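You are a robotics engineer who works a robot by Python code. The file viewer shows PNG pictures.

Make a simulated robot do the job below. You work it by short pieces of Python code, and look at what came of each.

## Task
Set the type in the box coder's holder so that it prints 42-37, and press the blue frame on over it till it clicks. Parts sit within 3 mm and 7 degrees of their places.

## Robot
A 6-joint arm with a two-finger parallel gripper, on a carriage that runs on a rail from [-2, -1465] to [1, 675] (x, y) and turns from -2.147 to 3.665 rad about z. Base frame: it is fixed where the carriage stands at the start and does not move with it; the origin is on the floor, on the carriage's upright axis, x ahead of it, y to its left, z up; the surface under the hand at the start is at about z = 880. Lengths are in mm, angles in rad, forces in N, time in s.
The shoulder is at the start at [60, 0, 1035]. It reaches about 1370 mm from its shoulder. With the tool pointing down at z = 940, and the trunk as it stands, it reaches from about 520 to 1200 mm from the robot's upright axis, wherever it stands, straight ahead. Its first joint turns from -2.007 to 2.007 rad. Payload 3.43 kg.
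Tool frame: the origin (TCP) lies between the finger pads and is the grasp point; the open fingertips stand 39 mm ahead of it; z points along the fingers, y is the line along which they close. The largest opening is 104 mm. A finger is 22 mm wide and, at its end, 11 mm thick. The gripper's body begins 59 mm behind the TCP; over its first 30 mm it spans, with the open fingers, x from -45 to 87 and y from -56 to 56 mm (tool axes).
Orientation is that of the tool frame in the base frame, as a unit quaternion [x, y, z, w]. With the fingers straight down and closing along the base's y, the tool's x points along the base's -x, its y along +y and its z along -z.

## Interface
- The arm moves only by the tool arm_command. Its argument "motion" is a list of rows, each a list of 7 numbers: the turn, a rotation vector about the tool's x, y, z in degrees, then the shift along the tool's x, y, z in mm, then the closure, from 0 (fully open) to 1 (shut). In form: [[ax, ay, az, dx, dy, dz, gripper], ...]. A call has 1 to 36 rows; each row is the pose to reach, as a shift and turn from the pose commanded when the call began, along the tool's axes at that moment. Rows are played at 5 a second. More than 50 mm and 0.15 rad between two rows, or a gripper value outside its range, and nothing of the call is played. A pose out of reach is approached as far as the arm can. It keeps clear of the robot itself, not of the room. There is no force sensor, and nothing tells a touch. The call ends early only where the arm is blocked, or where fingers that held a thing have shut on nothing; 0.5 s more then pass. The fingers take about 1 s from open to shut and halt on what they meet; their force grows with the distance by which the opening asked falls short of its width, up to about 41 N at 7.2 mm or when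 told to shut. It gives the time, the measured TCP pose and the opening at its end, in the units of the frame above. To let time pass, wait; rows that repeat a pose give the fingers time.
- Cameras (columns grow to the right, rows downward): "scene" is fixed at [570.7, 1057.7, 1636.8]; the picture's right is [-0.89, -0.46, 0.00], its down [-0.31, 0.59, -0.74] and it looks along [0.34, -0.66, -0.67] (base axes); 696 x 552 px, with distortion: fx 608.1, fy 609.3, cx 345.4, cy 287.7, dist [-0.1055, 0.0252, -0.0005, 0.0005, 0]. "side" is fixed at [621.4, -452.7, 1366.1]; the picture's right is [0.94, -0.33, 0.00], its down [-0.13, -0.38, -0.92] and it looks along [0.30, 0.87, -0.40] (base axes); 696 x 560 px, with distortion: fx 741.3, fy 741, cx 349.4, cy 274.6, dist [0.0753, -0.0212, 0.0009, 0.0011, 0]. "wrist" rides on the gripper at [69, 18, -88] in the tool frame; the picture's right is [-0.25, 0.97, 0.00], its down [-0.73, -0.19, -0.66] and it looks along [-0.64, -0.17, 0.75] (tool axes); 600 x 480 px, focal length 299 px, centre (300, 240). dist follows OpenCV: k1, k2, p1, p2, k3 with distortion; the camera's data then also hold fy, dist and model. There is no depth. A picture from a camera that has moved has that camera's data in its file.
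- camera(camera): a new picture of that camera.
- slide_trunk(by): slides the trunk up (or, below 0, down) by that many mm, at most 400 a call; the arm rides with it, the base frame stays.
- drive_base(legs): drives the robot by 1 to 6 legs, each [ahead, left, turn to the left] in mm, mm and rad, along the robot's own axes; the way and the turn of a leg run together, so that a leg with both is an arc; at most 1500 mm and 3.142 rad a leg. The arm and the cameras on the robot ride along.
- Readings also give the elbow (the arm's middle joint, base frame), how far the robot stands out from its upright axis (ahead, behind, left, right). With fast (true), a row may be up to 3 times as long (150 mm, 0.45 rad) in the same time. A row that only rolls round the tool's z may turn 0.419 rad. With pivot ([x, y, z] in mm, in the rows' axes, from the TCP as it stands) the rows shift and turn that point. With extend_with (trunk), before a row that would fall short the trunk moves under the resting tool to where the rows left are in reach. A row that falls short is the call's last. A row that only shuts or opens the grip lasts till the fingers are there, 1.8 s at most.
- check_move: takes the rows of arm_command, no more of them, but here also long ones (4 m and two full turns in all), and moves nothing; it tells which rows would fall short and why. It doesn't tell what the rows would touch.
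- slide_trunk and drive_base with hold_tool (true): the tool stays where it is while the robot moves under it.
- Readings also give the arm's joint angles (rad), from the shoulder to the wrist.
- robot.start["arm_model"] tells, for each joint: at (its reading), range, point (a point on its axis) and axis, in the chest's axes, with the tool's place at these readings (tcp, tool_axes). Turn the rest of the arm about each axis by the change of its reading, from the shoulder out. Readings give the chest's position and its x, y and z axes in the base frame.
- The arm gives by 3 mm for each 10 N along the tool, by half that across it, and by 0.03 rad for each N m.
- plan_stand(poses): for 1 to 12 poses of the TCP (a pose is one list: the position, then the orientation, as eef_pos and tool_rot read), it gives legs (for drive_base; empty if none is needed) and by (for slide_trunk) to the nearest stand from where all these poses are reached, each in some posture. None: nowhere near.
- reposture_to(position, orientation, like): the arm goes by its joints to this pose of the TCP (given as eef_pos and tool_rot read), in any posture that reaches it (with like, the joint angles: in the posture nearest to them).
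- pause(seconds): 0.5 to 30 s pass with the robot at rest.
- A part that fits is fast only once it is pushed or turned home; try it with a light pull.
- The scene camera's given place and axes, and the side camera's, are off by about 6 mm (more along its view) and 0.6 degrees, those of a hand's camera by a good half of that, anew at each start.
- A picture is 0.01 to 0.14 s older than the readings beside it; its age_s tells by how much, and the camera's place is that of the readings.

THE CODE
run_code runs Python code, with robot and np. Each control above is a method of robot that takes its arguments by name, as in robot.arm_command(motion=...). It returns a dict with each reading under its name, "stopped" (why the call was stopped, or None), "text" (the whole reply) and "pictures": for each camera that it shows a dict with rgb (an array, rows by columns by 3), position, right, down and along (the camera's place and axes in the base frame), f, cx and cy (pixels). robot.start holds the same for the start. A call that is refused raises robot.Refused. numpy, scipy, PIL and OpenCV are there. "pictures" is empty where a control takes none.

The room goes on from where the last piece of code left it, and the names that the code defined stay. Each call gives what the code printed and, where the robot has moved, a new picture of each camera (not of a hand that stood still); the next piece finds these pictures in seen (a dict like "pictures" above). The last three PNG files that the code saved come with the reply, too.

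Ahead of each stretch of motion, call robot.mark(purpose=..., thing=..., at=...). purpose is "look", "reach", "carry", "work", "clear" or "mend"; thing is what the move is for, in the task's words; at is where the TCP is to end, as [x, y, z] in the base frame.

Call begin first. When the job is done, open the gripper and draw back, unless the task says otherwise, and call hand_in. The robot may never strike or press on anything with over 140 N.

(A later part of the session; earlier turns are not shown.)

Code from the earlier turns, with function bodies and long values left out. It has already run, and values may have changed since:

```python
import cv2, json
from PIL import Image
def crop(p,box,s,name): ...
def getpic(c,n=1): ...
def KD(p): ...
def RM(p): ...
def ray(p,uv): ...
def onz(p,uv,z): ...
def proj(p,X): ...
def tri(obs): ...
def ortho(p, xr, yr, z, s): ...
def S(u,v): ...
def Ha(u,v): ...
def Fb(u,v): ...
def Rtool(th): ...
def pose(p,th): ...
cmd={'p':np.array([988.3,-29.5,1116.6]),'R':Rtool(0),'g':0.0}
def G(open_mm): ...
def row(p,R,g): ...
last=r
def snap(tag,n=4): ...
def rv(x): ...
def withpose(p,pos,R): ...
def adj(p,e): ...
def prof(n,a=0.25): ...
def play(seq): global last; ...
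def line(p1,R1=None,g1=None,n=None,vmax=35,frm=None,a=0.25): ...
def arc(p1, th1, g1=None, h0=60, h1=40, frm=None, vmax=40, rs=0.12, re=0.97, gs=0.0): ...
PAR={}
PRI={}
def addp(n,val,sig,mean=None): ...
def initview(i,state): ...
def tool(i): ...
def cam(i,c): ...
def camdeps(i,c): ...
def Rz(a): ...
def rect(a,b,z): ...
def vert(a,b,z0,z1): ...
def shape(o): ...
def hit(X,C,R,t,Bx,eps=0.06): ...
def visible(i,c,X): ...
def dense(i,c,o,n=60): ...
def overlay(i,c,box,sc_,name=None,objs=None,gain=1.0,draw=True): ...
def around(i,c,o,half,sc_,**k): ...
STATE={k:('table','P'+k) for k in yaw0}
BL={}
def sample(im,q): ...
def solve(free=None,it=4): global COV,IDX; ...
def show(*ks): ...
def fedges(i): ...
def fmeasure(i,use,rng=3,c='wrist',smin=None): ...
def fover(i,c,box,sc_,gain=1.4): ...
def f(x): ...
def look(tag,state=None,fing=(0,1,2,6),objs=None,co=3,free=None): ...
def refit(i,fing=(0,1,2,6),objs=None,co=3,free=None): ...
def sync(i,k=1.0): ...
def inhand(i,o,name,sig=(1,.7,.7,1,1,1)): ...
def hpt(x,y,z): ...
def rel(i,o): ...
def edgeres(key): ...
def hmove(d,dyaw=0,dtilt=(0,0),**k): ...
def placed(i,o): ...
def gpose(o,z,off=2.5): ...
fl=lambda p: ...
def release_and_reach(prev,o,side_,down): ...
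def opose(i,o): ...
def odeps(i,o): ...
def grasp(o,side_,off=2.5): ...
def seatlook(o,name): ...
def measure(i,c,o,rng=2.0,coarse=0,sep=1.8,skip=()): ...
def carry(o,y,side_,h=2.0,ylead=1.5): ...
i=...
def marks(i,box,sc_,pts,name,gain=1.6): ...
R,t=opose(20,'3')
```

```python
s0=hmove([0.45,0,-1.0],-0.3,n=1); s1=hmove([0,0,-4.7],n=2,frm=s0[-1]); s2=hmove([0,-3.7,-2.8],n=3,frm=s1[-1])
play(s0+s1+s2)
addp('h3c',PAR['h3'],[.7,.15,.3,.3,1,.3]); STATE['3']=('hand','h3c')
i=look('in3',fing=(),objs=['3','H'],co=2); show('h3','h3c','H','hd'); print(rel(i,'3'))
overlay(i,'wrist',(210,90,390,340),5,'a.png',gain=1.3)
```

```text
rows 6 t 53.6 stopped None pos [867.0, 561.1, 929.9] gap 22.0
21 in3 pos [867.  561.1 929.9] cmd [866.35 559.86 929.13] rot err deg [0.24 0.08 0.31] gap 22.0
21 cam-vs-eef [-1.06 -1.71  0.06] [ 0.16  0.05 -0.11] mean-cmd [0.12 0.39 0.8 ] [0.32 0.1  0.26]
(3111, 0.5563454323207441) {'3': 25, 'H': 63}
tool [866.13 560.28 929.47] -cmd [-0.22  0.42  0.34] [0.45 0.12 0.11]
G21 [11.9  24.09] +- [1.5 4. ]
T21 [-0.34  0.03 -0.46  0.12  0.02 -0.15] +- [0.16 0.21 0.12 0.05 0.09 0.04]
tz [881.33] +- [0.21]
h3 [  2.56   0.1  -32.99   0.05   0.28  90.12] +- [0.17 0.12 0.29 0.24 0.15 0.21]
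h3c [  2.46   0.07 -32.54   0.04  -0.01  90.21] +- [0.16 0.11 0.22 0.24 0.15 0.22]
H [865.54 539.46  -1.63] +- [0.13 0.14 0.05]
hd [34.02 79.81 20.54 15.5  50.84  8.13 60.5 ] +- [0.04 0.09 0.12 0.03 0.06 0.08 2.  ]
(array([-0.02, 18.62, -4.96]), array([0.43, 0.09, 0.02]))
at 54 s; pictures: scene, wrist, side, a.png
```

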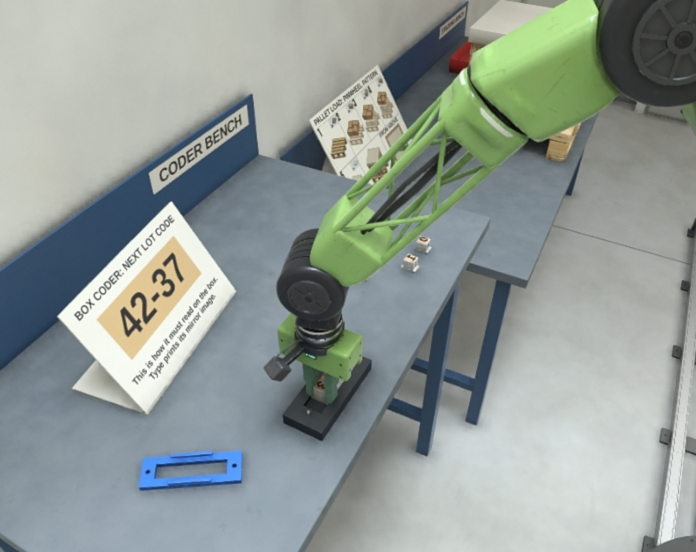

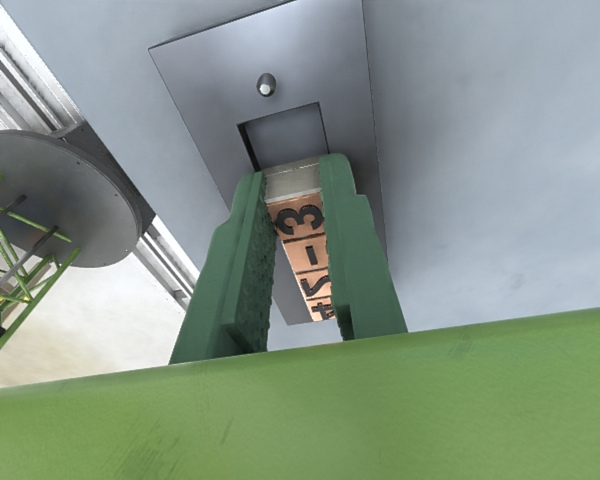

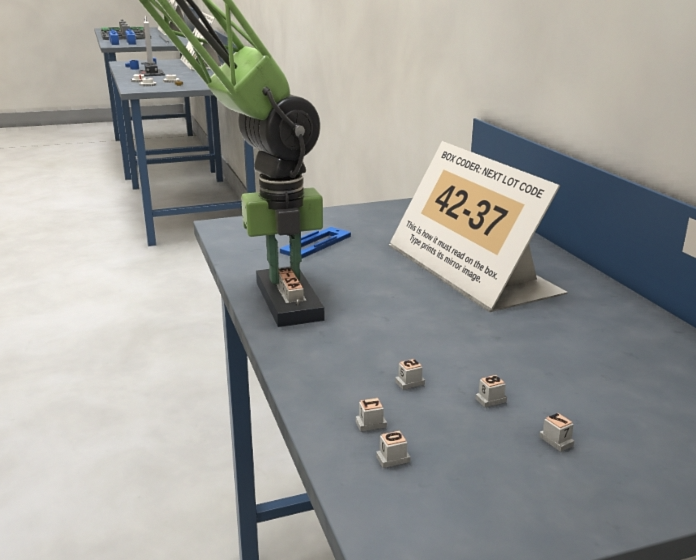

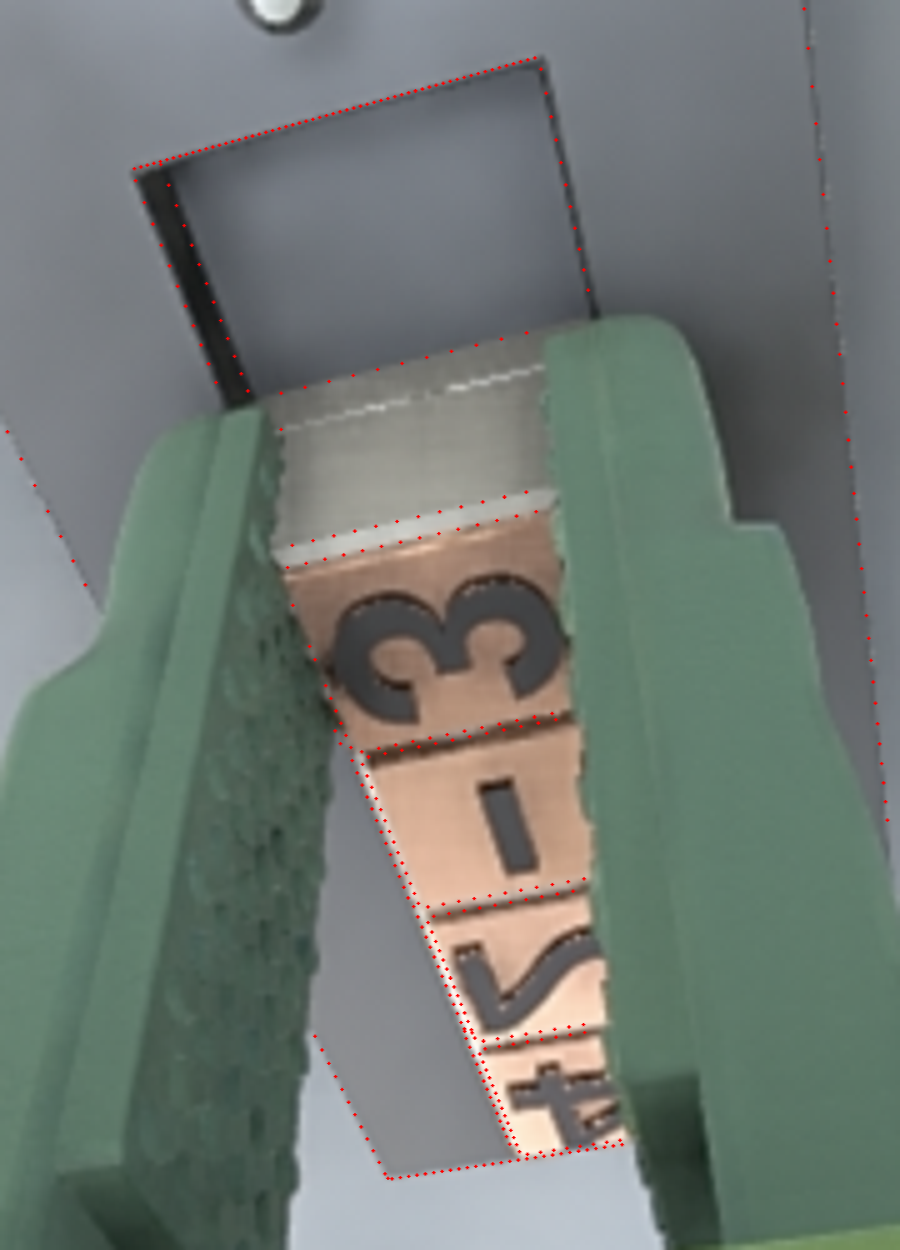

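```python
play(hmove([0,-0.8,-0.5],n=1))
addp('S3',[0,17.9,0],[.5,1.5,1]); STATE['3']=('holder','S3')
cmd['R']=rv([0.2,0.1,0])@cmd['R']
release_and_reach('3','7',-1,0)
addp('P7b',PAR['P7'],[10,10,20]); STATE['7']=('table','P7b')
i=look('over7'); show('P7','P7b')
Image.fromarray(fover(i,'wrist',(190,80,410,260),5,gain=1)).save('a.png')
Image.fromarray(np.hstack([around(i,c,'-',35,8,gain=1.3) for c in('side','scene')])).save('b.png')
```

```text
rows 1 t 53.8 stopped None pos [867.0, 561.1, 929.9] gap 22.0
rows 4 t 55.4 stopped None pos [865.5, 557.8, 956.1] gap 32.0
rows 18 t 59.4 stopped None pos [1044.8, 105.5, 951.8] gap 46.0
22 over7 pos [1044.8  105.5  951.8] cmd [1044.71  106.05  951.  ] rot err deg [-0.2  -0.25 -0.08] gap 46.0
22 cam-vs-eef [-0.52 -0.06  0.35] [-0.11  0.22 -0.06] mean-cmd [-0.17 -0.58  0.98] [-0.26 -0.14 -0.11]
(3230, 0.5457615578890969) {'8': 62, '7': 45}
tool [1044.    105.68  951.69] -cmd [-0.71 -0.37  0.69] [-0.25 -0.06 -0.07]
G22 [23.85 28.55] +- [0.15 0.47]
T22 [-0.54  0.21 -0.28  0.01  0.08  0.04] +- [0.23 0.24 0.19 0.07 0.07 0.09]
tz [881.35] +- [0.2]
P7 [1047.31  106.51  102.49] +- [0.24 0.22 0.42]
P7b [1047.03  106.36  102.49] +- [0.25 0.23 0.22]
at 59 s; pictures: scene, wrist, side, a.png, b.png
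```

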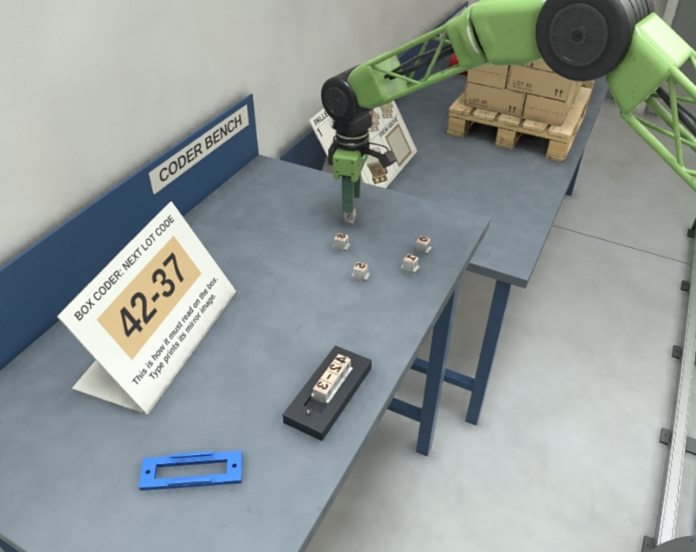

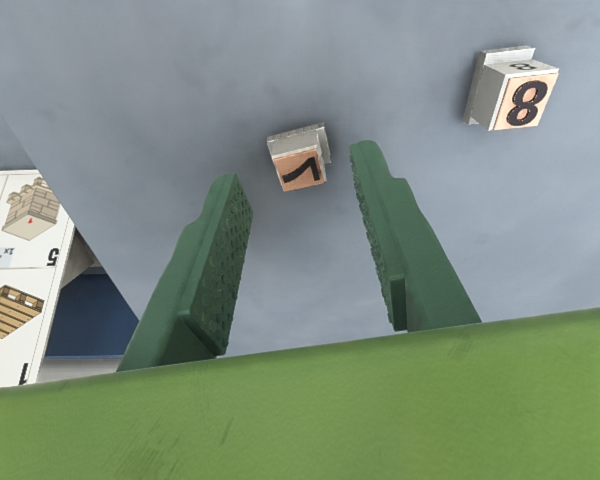

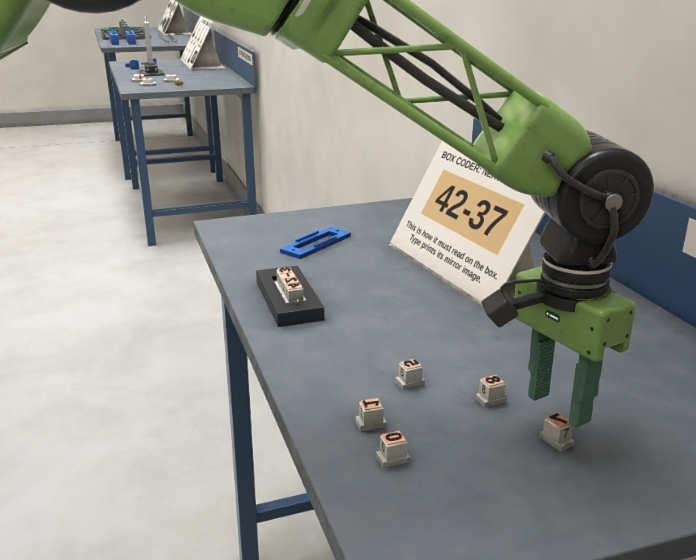

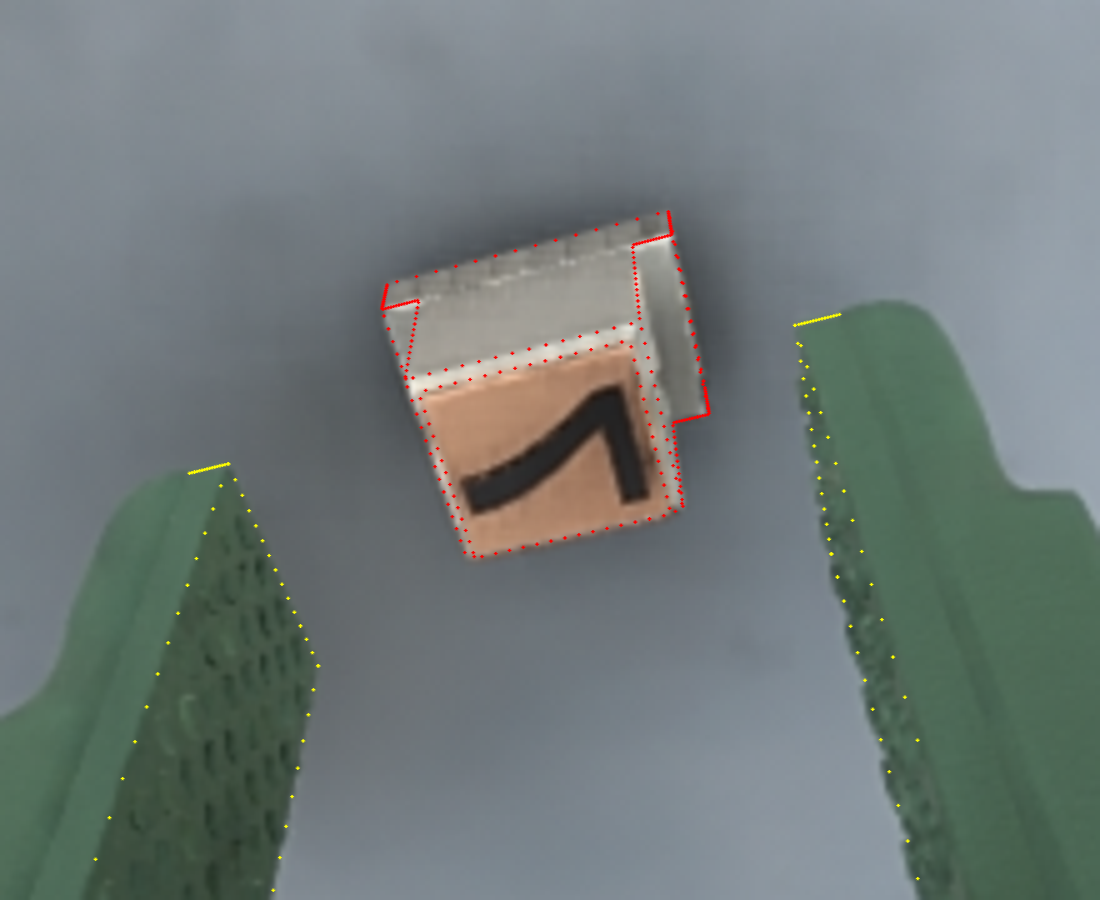

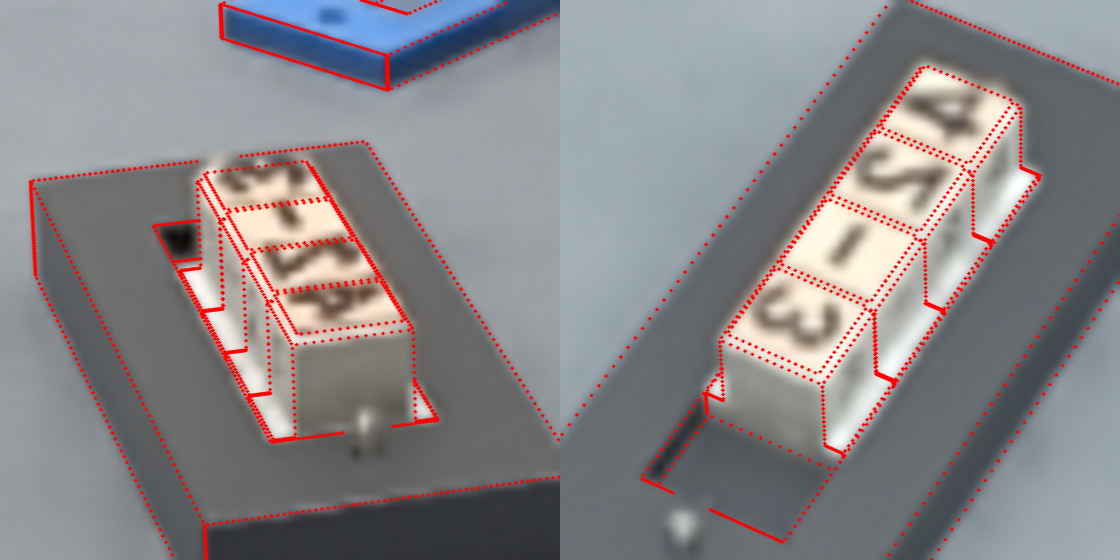

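```python
if grasp('7',-1,off=2.3):
    PAR['h7'][1]=0.12; PRI['h7']=(PAR['h7'].copy(),np.array([1,.15,.6,.3,1,.3]))
    _look=look
    def look(tag,**k):
        k.setdefault('objs',['7','H']); return _look(tag,**k)
    i=carry('7',41,-1,h=3.0)
    look=_look
    R,t=opose(i,'7')
    marks(i,(245,115,345,195),12,[([t+R@[s*15,9.8,z] for s in(1,-1) for z in(0,2,4)],(255,0,0)),([hpt(s*15.5,y,0) for s in(1,-1) for y in(44.8,46.8,48.8,50.8)],(255,255,0))],'c.png')
```

```text
rows 5 t 60.6 stopped None pos [1044.7, 107.1, 917.2] gap 46.0
23 at7 pos [1044.7  107.1  917.2] cmd [1044.79  105.86  916.  ] rot err deg [-0.2  -0.25 -0.09] gap 46.0
23 cam-vs-eef [ 1.23 -0.83 -0.01] [-0.11  0.19 -0.03] mean-cmd [0.53 0.83 1.2 ] [-0.26 -0.16 -0.1 ]
(3276, 0.5460300533016506) {'7': 46}
tool [1045.31  106.69  916.3 ] -cmd [0.53 0.82 0.3 ] [-0.25 -0.1  -0.1 ]
G23 [23.9  28.45] +- [1.5 4. ]
T23 [-0.   -0.   -0.9   0.01  0.05 -0.  ] +- [0.4  0.4  0.19 0.09 0.08 0.1 ]
tz [881.42] +- [0.2]
P7_22 [1047.15  106.79  102.61] +- [0.43 0.41 0.2 ]
rows 1 t 61.9 stopped None pos [1044.8, 107.0, 916.8] gap 22.0
expected in hand [  1.78  -0.13 -34.88] 90.2206607530456
every row is in reach
rows 22 t 66.8 stopped None pos [866.6, 581.7, 939.7] gap 22.0
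24 hover7 pos [866.6 581.7 939.7] cmd [866.42 582.23 939.82] rot err deg [ 0.    0.16 -0.08] gap 22.0
24 cam-vs-eef [ 1.25 -0.67  0.49] [ 0.09  0.12 -0.08] mean-cmd [ 0.8  -0.87  0.13] [ 0.05  0.22 -0.12]
(3351, 0.5422412889006565) {'7': 26, 'H': 49}
tool [866.66 581.86 939.63] -cmd [ 0.24 -0.37 -0.19] [ 0.09  0.31 -0.1 ]
G24 [11.9  24.09] +- [1.5 4. ]
T24 [-0.56  0.5  -0.32  0.04  0.09  0.02] +- [0.16 0.19 0.14 0.06 0.09 0.04]
tz [881.34] +- [0.2]
h7 [  1.35   0.22 -33.97  -0.09   0.13  89.93] +- [0.16 0.11 0.29 0.25 0.14 0.2 ]
H [865.6  539.38  -1.63] +- [0.12 0.13 0.05]
hd [34.01 79.78 20.55 15.49 50.8   8.1  60.5 ] +- [0.04 0.08 0.12 0.03 0.06 0.08 2.  ]
sz [6.37] +- [0.11]
E_wrist [ 1.26  2.03  6.71 -0.16  0.15  0.08] +- [0.1  0.14 0.19 0.03 0.04 0.03]
S- [ 0.  -1.6  0. ] +- [0.5 1.5 1. ]
S4_17 [  0.12 -40.63   0.19] +- [0.05 0.07 0.11]
S2_17 [  0.2  -21.13   0.13] +- [0.05 0.08 0.18]
S3 [ 0.  17.9  0. ] +- [0.5 1.5 1. ]
(array([-0.12, 41.19,  3.76]), array([ 0.21,  0.4 , -0.16]))
(24, 'wrist', 'H') {0: (-0.02, 15), 1: (0.03, 12), 2: (0.06, 2), 3: (-0.08, 15), 12: (0.39, 5)}
(24, 'wrist', '7') {0: (-0.02, 8), 18: (0.1, 5), 22: (-0.1, 6), 23: (0.07, 2), 24: (-0.35, 5)}
at 67 s; pictures: scene, wrist, side, a.png, b.png, c.png
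```

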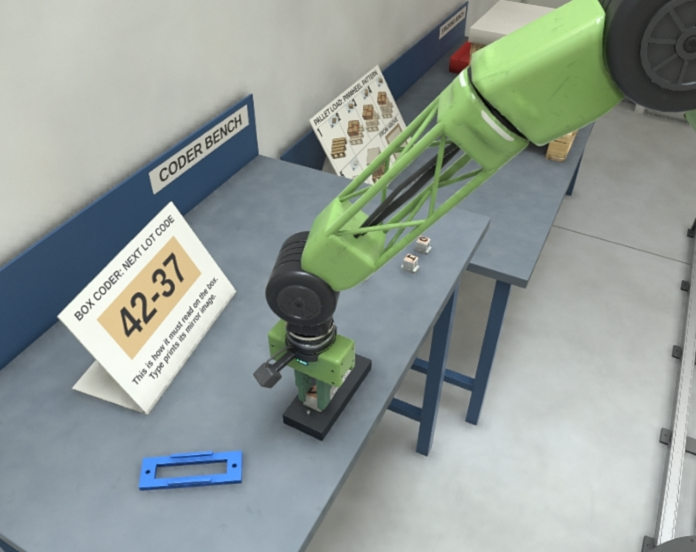

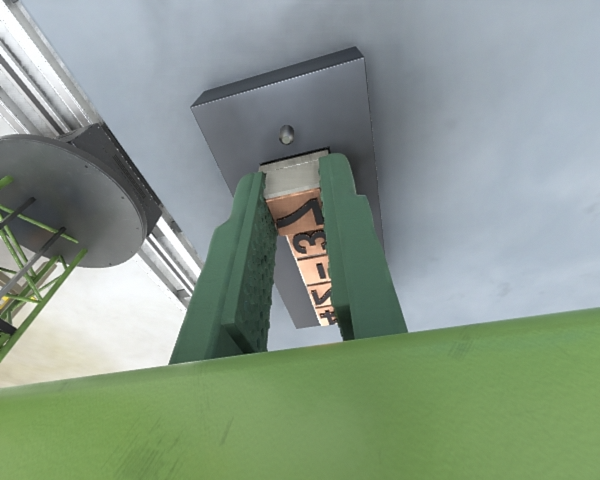

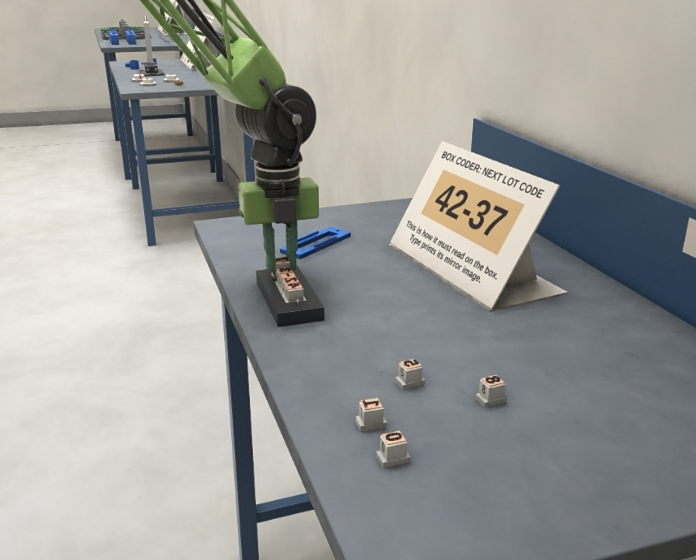

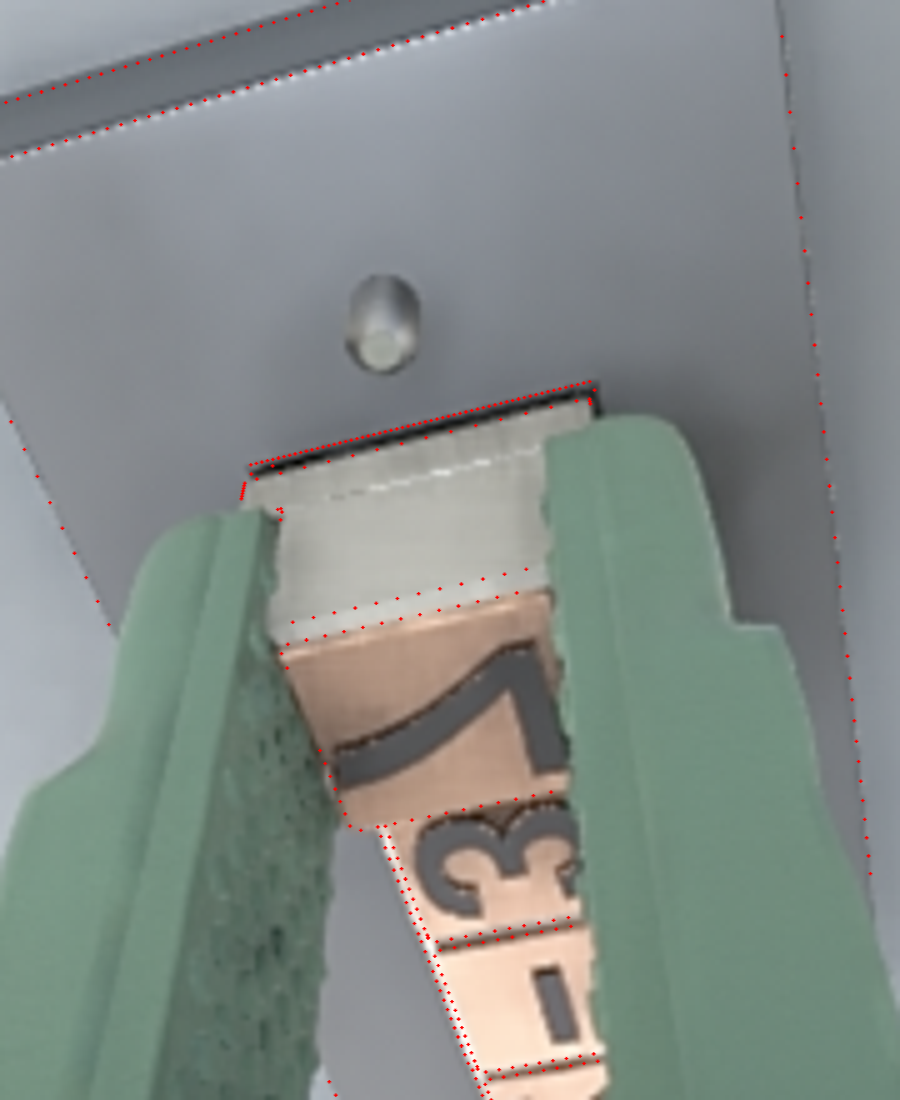

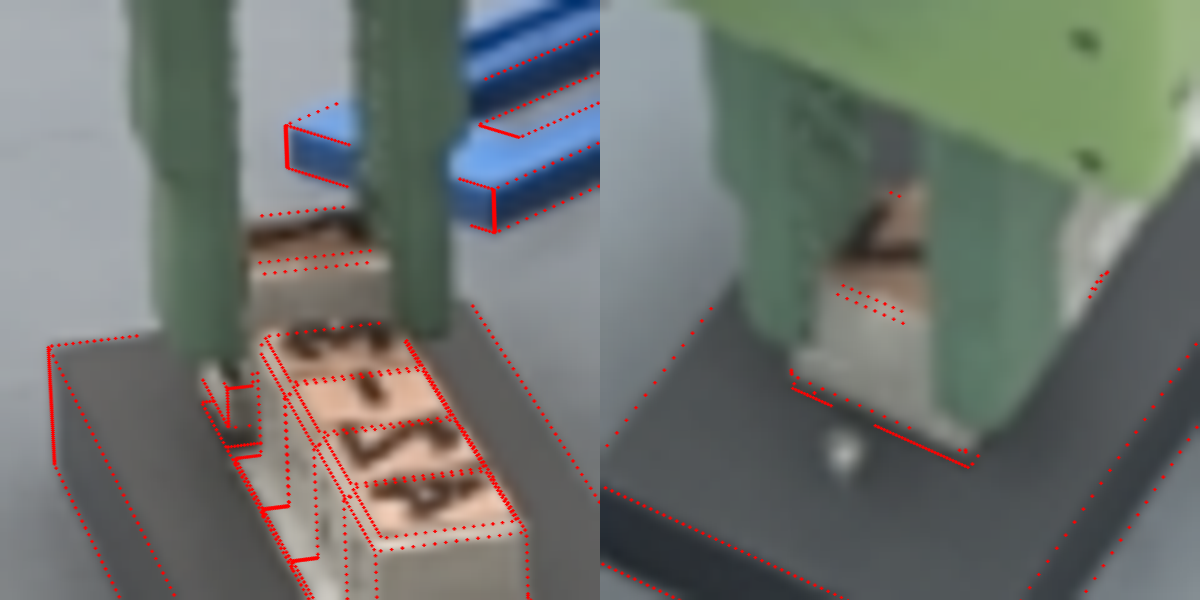

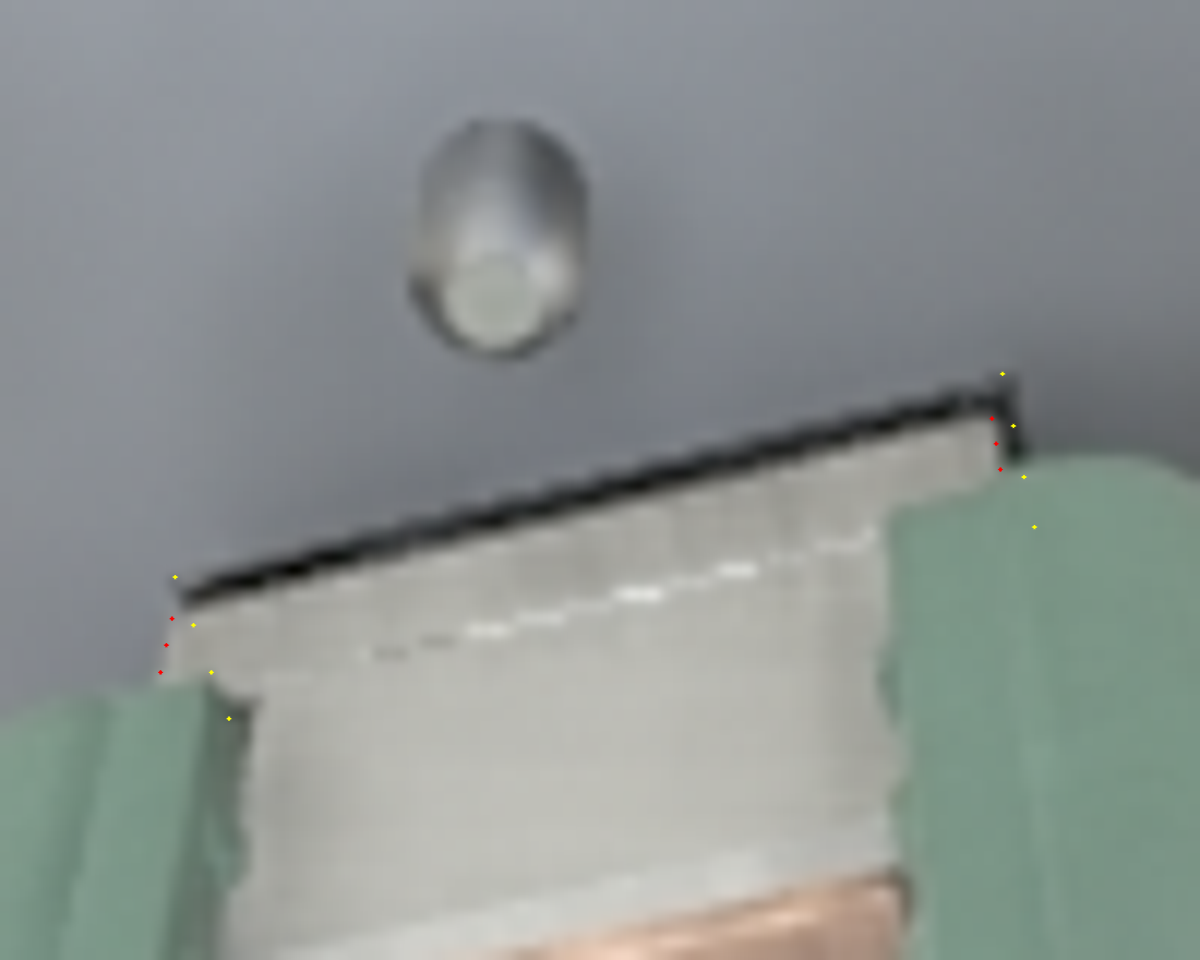

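```python
s0=hmove([0.15,-2.45,-1.8],0.1,n=2); s1=hmove([0,0,-7.9],n=4,frm=s0[-1])
play(s0+s1)
addp('h7c',PAR['h7'],[.7,.15,.3,.3,1,.3]); STATE['7']=('hand','h7c')
i=look('in7',fing=(),objs=['7','H'],co=2); show('h7','h7c','H','hd'); print(rel(i,'7'))
overlay(i,'wrist',(210,100,390,350),5,'a.png',gain=1.3)
show('F','fd')
print(last['text'])
```

```text
rows 6 t 68.2 stopped None pos [866.3, 578.9, 930.4] gap 22.0
25 in7 pos [866.3 578.9 930.4] cmd [866.5  579.78 930.12] rot err deg [ 0.    0.16 -0.18] gap 22.0
25 cam-vs-eef [0.81 1.17 0.57] [0.2  0.16 0.03] mean-cmd [ 0.2  -0.29  0.57] [ 0.1   0.24 -0.17]
(3421, 0.5313962079075277) {'7': 18, 'H': 52}
tool [867.22 579.49 930.38] -cmd [ 0.72 -0.28  0.26] [ 0.1   0.26 -0.19]
G25 [11.9  24.09] +- [1.5 4. ]
T25 [ 0.51  0.01 -0.31 -0.    0.02 -0.02] +- [0.15 0.17 0.13 0.06 0.09 0.04]
tz [881.33] +- [0.19]
h7 [  1.34   0.24 -33.99  -0.11   0.13  89.93] +- [0.16 0.11 0.29 0.25 0.14 0.2 ]
h7c [  1.3    0.09 -33.89   0.09   0.09  89.98] +- [0.33 0.13 0.26 0.26 0.38 0.24]
H [865.55 539.37  -1.62] +- [0.11 0.12 0.05]
hd [34.02 79.78 20.57 15.49 50.8   8.1  60.5 ] +- [0.04 0.08 0.12 0.03 0.06 0.08 2.  ]
(array([ 0.46, 38.91, -5.42]), array([ 0.19,  0.17, -0.1 ]))
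F [973.09 750.25 -57.17] +- [0.31 0.33 0.13]
fd [24.21 71.17  8.05 11.71 50.27 60.8 ] +- [0.11 0.25 0.13 0.12 0.36 2.  ]
t: 68.2
eef_pos: [866.3, 578.9, 930.4]
tool_rot: [0.718, 0.697, -0.001, -0.001]
finger_gap: 22.0
joint angles: [-0.312, 0.806, 0.0, 1.674, 0.003, 0.663, 1.911]
elbow: [563.7, 483.0, 1479.8]
joints allow a turn about the tool's z of: [1.047, -4.887]
trunk travel left (down, up): [-650.0, 340.0]
robot x, y, heading: [-3.4, 315.4, -0.0]
stands out: [938.0, 308.0, 587.0, 2014.0]
chest position: [-0.3, 317.4, 1035.3]
chest axes: [[1.0, 0.0001, 0.0], [-0.0001, 1.0, 0.0], [0.0, 0.0, 1.0]]
at 68 s; pictures: scene, wrist, side, a.png
```

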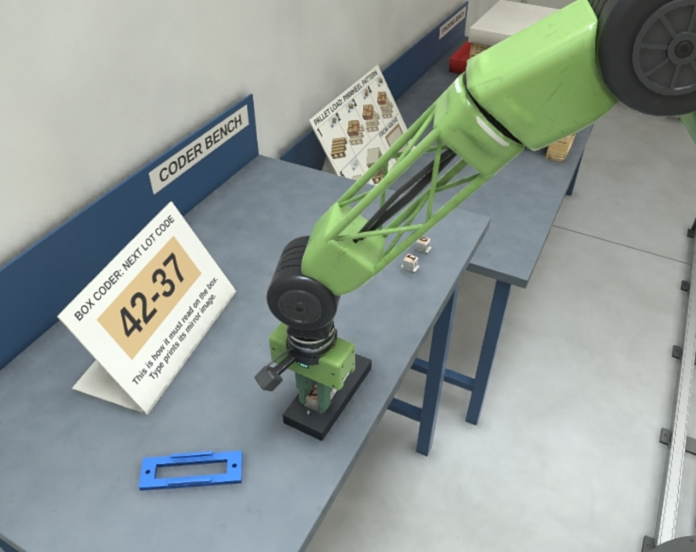

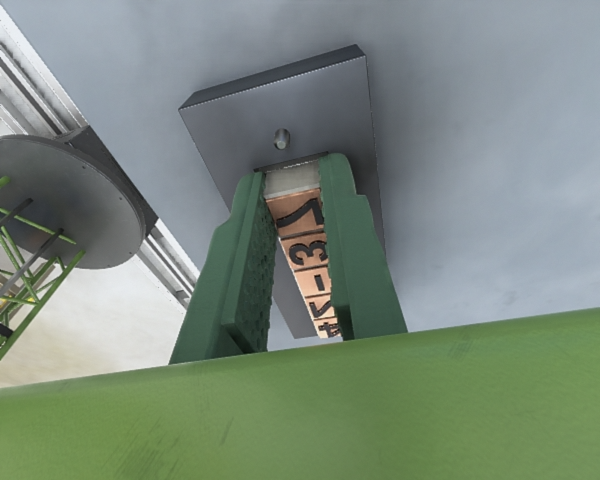

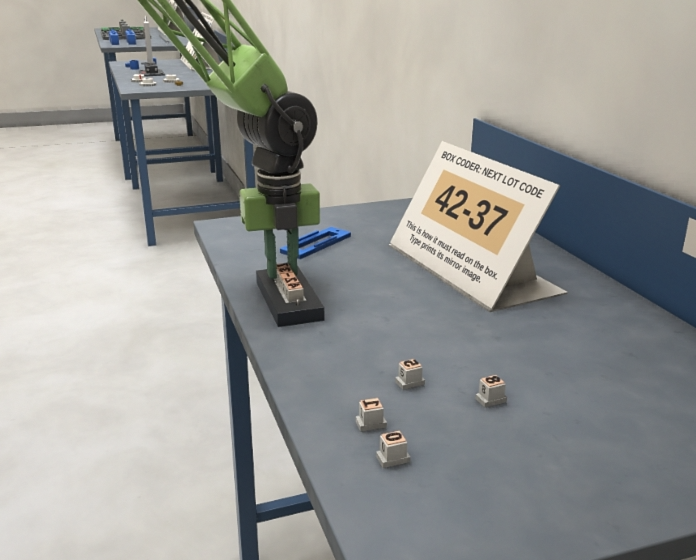

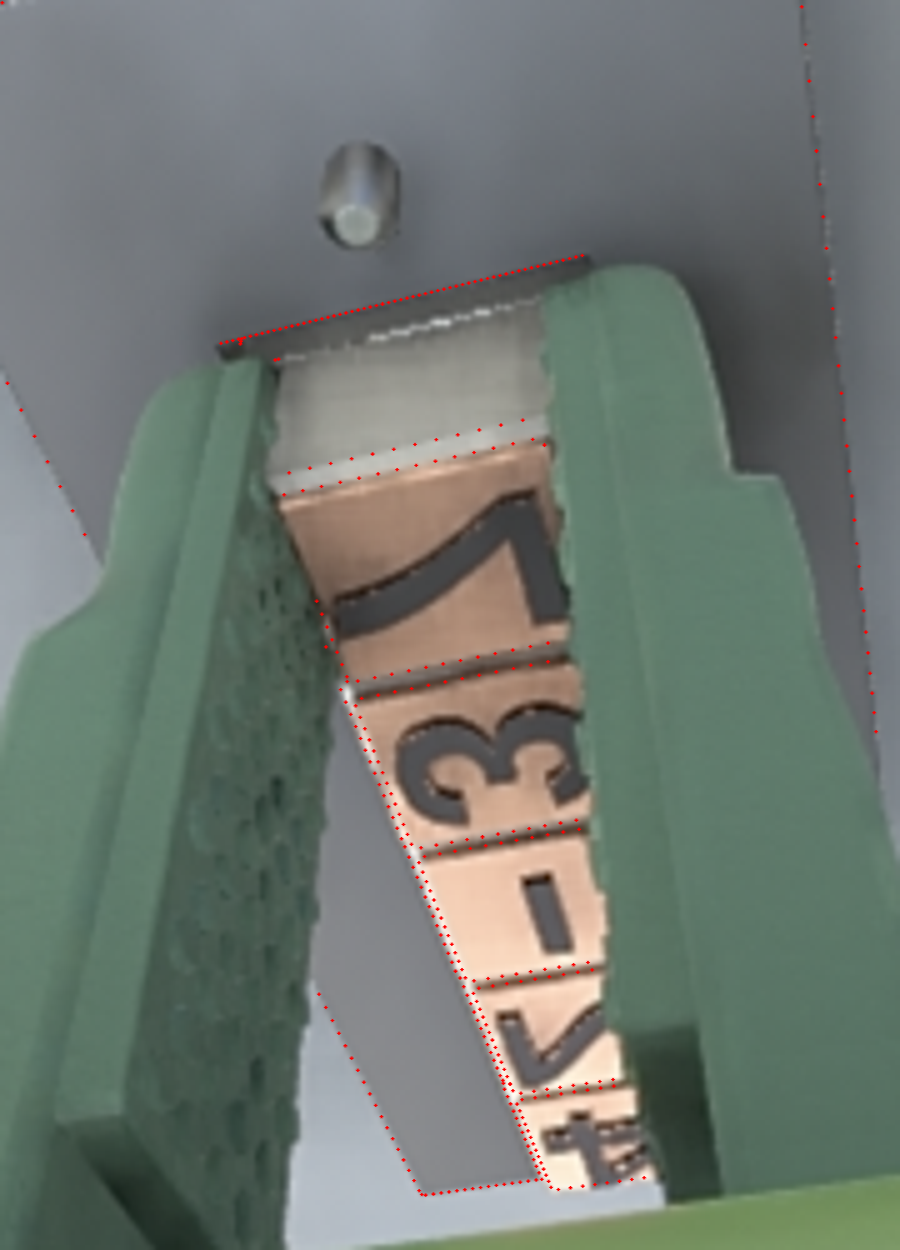

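```python
addp('S7',[0.3,38.9,0],[.5,1.5,1]); STATE['7']=('holder','S7')
robot.mark(purpose='clear',thing='type 7',at=fl(cmd['p']+[0,0,55]))
s0=hmove([-0.2,0,-0.4],n=1,g1=G(32)); s0=s0+[s0[-1]]; s1=hmove([0,0,55],n=4,frm=s0[-1]); s1=s1[:2]+[(p,R,G(60)) for p,R,g in s1[2:]]
play(s0+s1)
before=np.array(last['eef_pos']); ch0=np.array(last['chest position'])
robot.mark(purpose='reach',thing='blue frame',at=[973,750,913])
last=robot.drive_base(legs=[[0.3,205,0]]); print(last['text'])
cmd['p']=np.array(last['eef_pos']); cmd['p'][2]=(cmd['p'][2]+before[2])/2
th=PAR['F'][2]-90
sq=arc([PAR['F'][0],PAR['F'][1],938],th,G(60),h0=0,h1=35,rs=0,re=0.92,vmax=25)
ck=robot.check_move(motion=[row(*a) for a in sq])['text']; print(ck); assert 'every row' in ck
play(sq)
addp('Fb',PAR['F'],[10,10,10]); STATE['F']=('table','Fb')
i=look('overF',objs=['F','H'],co=5); show('F','Fb','fd')
Image.fromarray(fover(i,'wrist',(150,0,450,320),4,gain=1)).save('a.png')
Image.fromarray(np.hstack([around(i,c,'-',40,8,gain=1.3,draw=False) for c in('side','scene')])).save('b.png')
```

```text
rows 6 t 70.2 stopped None pos [864.9, 579.3, 984.0] gap 60.0
t: 72.0
eef_pos: [867.1, 784.1, 984.1]
tool_rot: [0.718, 0.697, -0.001, -0.001]
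finger_gap: 60.0
joint angles: [-0.312, 0.75, 0.0, 1.653, 0.002, 0.74, 1.913]
elbow: [539.6, 678.3, 1507.4]
trunk travel left (down, up): [-650.0, 340.0]
robot x, y, heading: [2.7, 521.3, -0.004]
stands out: [937.0, 308.0, 400.0, 2218.0]
chest position: [2.0, 522.3, 1034.9]
chest axes: [[1.0, 0.0002, 0.0], [-0.0002, 1.0, 0.0], [0.0, 0.0, 1.0]]
every row is in reach
rows 9 t 74.3 stopped None pos [972.9, 749.0, 937.5] gap 60.0
26 overF pos [972.9 749.  937.5] cmd [973.09 750.25 938.  ] rot err deg [ 0.16  0.28 -0.2 ] gap 60.0
26 cam-vs-eef [ 0.88  0.63 -0.78] [ 0.08 -0.03 -0.08] mean-cmd [ 0.25 -0.93 -0.89] [ 0.19  0.27 -0.24]
(3514, 0.5355808634606378) {'F': 81}
tool [973.34 749.32 937.66] -cmd [ 0.25 -0.93 -0.34] [ 0.2   0.32 -0.24]
G26 [30.9  31.19] +- [0.17 0.45]
T26 [-0.   -0.    0.56  0.    0.05  0.  ] +- [0.4  0.4  0.28 0.09 0.09 0.1 ]
tz [881.26] +- [0.19]
F [973.09 750.14 -57.11] +- [0.3  0.32 0.13]
Fb [973.63 750.62 -57.3 ] +- [0.44 0.42 0.11]
fd [23.79 70.82  8.2  11.96 50.73 60.8 ] +- [0.06 0.18 0.1  0.03 0.12 2.  ]
at 74 s; pictures: scene, wrist, side, a.png, b.png
```

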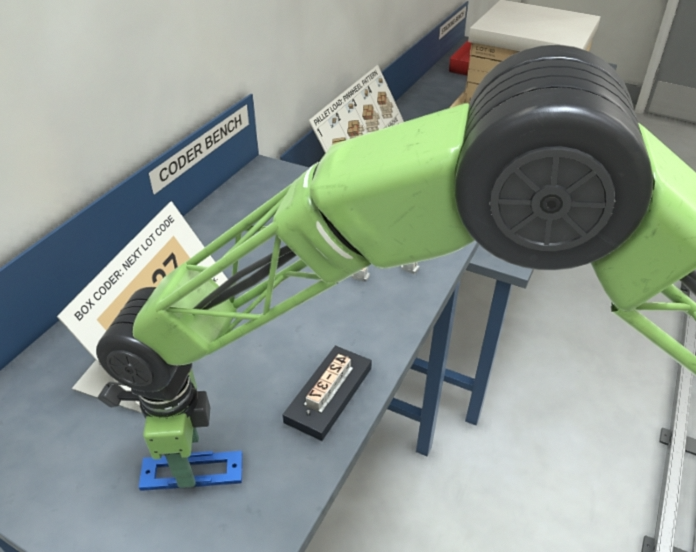

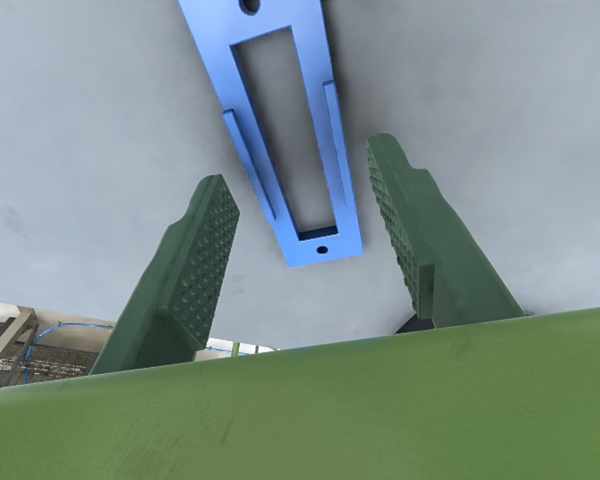

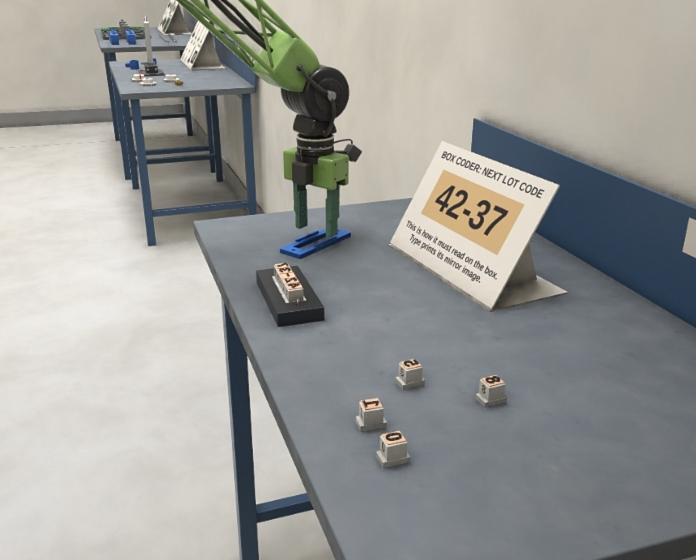

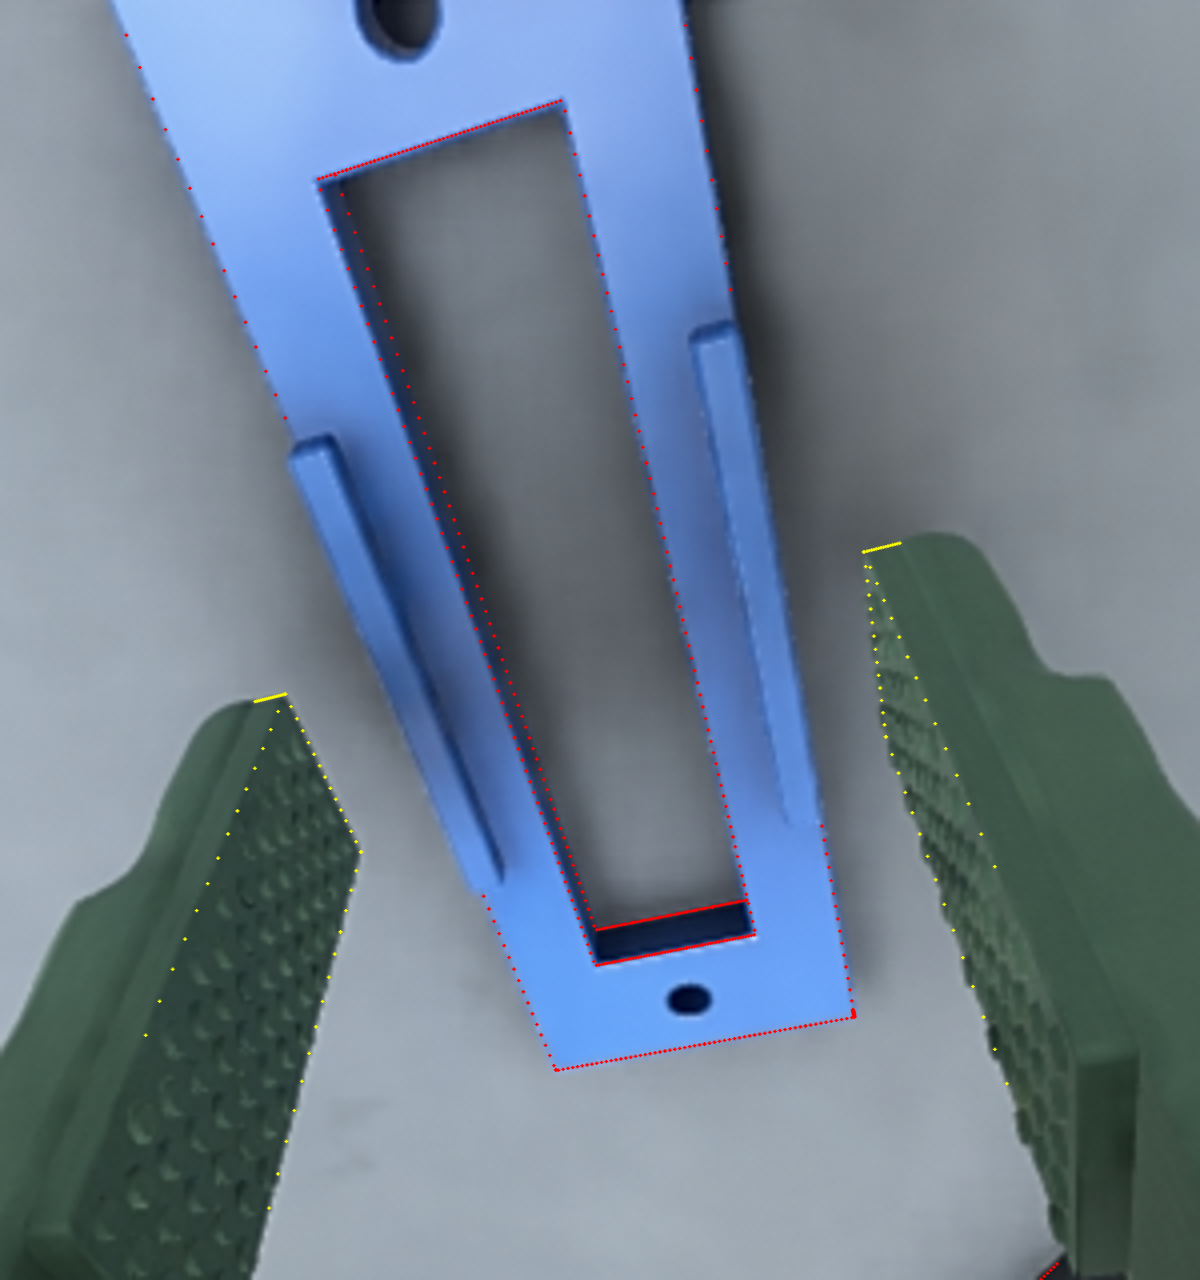

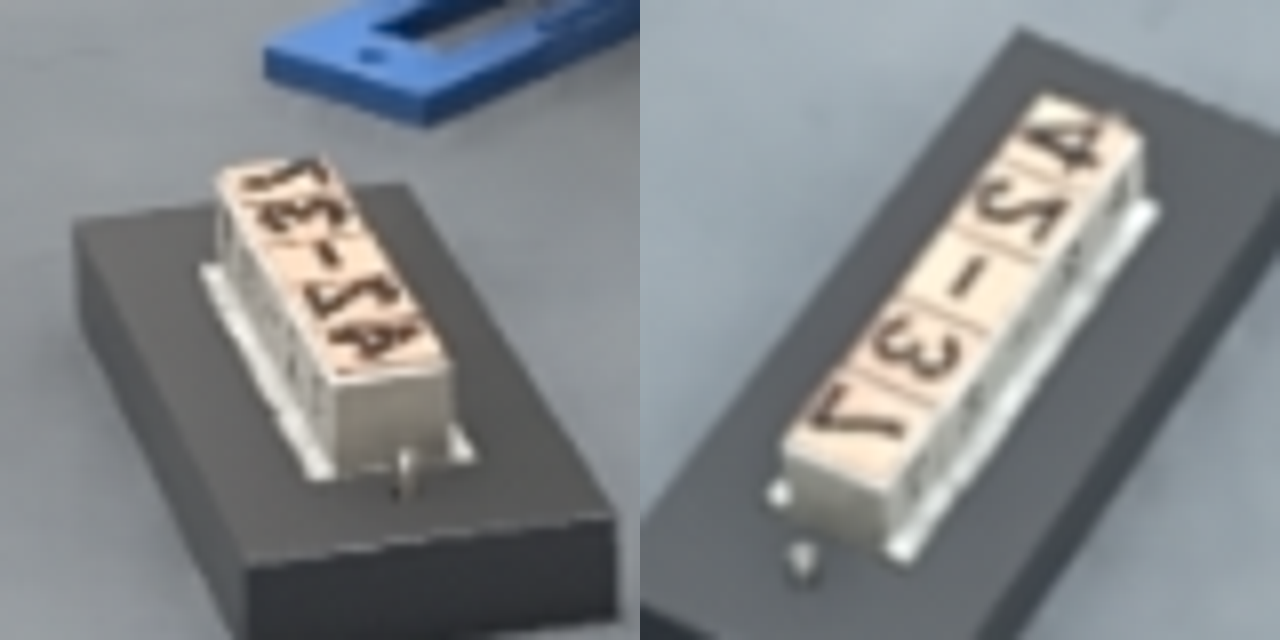

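```python
sync(26); cmd['R']=rv([0.17,0.27,-0.2])@cmd['R']
x,y,ph=PAR['Fb']; tgt=np.array([x,y,913.7])
robot.mark(purpose='reach',thing='blue frame',at=fl(tgt))
play(line(tgt,Rtool(ph-90),G(56.5),vmax=8))
addp('Fc',PAR['Fb'],[10,10,10]); STATE['F']=('table','Fc')
i=look('atF',fing=(),objs=['F']); show('Fc','fd')
if abs(last['eef_pos'][2]-tgt[2])<2.5 and np.linalg.norm(PAR['Fc'][:2]-tgt[:2])<1.5 and len(BL[(i,'wrist','F')][2])>40:
    play([(cmd['p'],cmd['R'],G(38))])
    inhand(i,'F','hF'); i=look('gripF',fing=(),objs=['F']); show('hF','fd')
Image.fromarray(fover(i,'wrist',(150,0,450,320),4,gain=1)).save('a.png')
```

```text
rows 5 t 75.5 stopped None pos [973.3, 751.8, 913.4] gap 56.7
27 atF pos [973.3 751.8 913.4] cmd [973.63 750.62 913.7 ] rot err deg [-0.36  0.01 -0.07] gap 56.7
27 cam-vs-eef [1.69 0.26 0.94] [ 0.18  0.05 -0.05] mean-cmd [0.52 1.31 0.17] [-0.27  0.04 -0.09]
(3602, 0.5415035219689053) {'F': 88}
tool [974.15 751.93 914.07] -cmd [0.52 1.31 0.37] [-0.29  0.09 -0.09]
G27 [29.25 30.4 ] +- [1.5 4. ]
T27 [-0.   -0.    0.2  -0.02  0.06 -0.  ] +- [0.4  0.4  0.21 0.08 0.08 0.1 ]
tz [881.25] +- [0.19]
Fc [974.61 751.14 -57.28] +- [0.43 0.41 0.11]
fd [23.77 70.77  8.26 11.94 50.71 60.8 ] +- [0.05 0.16 0.08 0.03 0.11 2.  ]
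rows 1 t 76.3 stopped None pos [973.3, 751.8, 913.4] gap 48.1
expected in hand [ -0.1    0.8  -32.83] 90.11799159576769
28 gripF pos [973.3 751.8 913.4] cmd [973.63 750.62 913.7 ] rot err deg [-0.36  0.01 -0.07] gap 48.1
28 cam-vs-eef [1.63 0.27 0.91] [ 0.18  0.02 -0.06] mean-cmd [0.49 1.32 0.15] [-0.27  0.02 -0.09]
(3689, 0.5431709790028124) {'F': 87}
tool [974.12 751.93 913.85] -cmd [0.49 1.32 0.15] [-0.27  0.02 -0.09]
G28 [24.95 28.84] +- [1.5 4. ]
T28 [-0.  0.  0. -0.  0.  0.] +- [0.4 0.4 0.4 0.1 0.1 0.1]
tz [881.23] +- [0.19]
hF [ -0.08   0.21 -32.72  -0.04   0.32  90.01] +- [0.14 0.07 0.26 0.24 0.08 0.05]
fd [23.76 70.78  8.28 11.94 50.72 60.8 ] +- [0.05 0.15 0.07 0.03 0.1  2.  ]
at 76 s; pictures: scene, wrist, side, a.png
```

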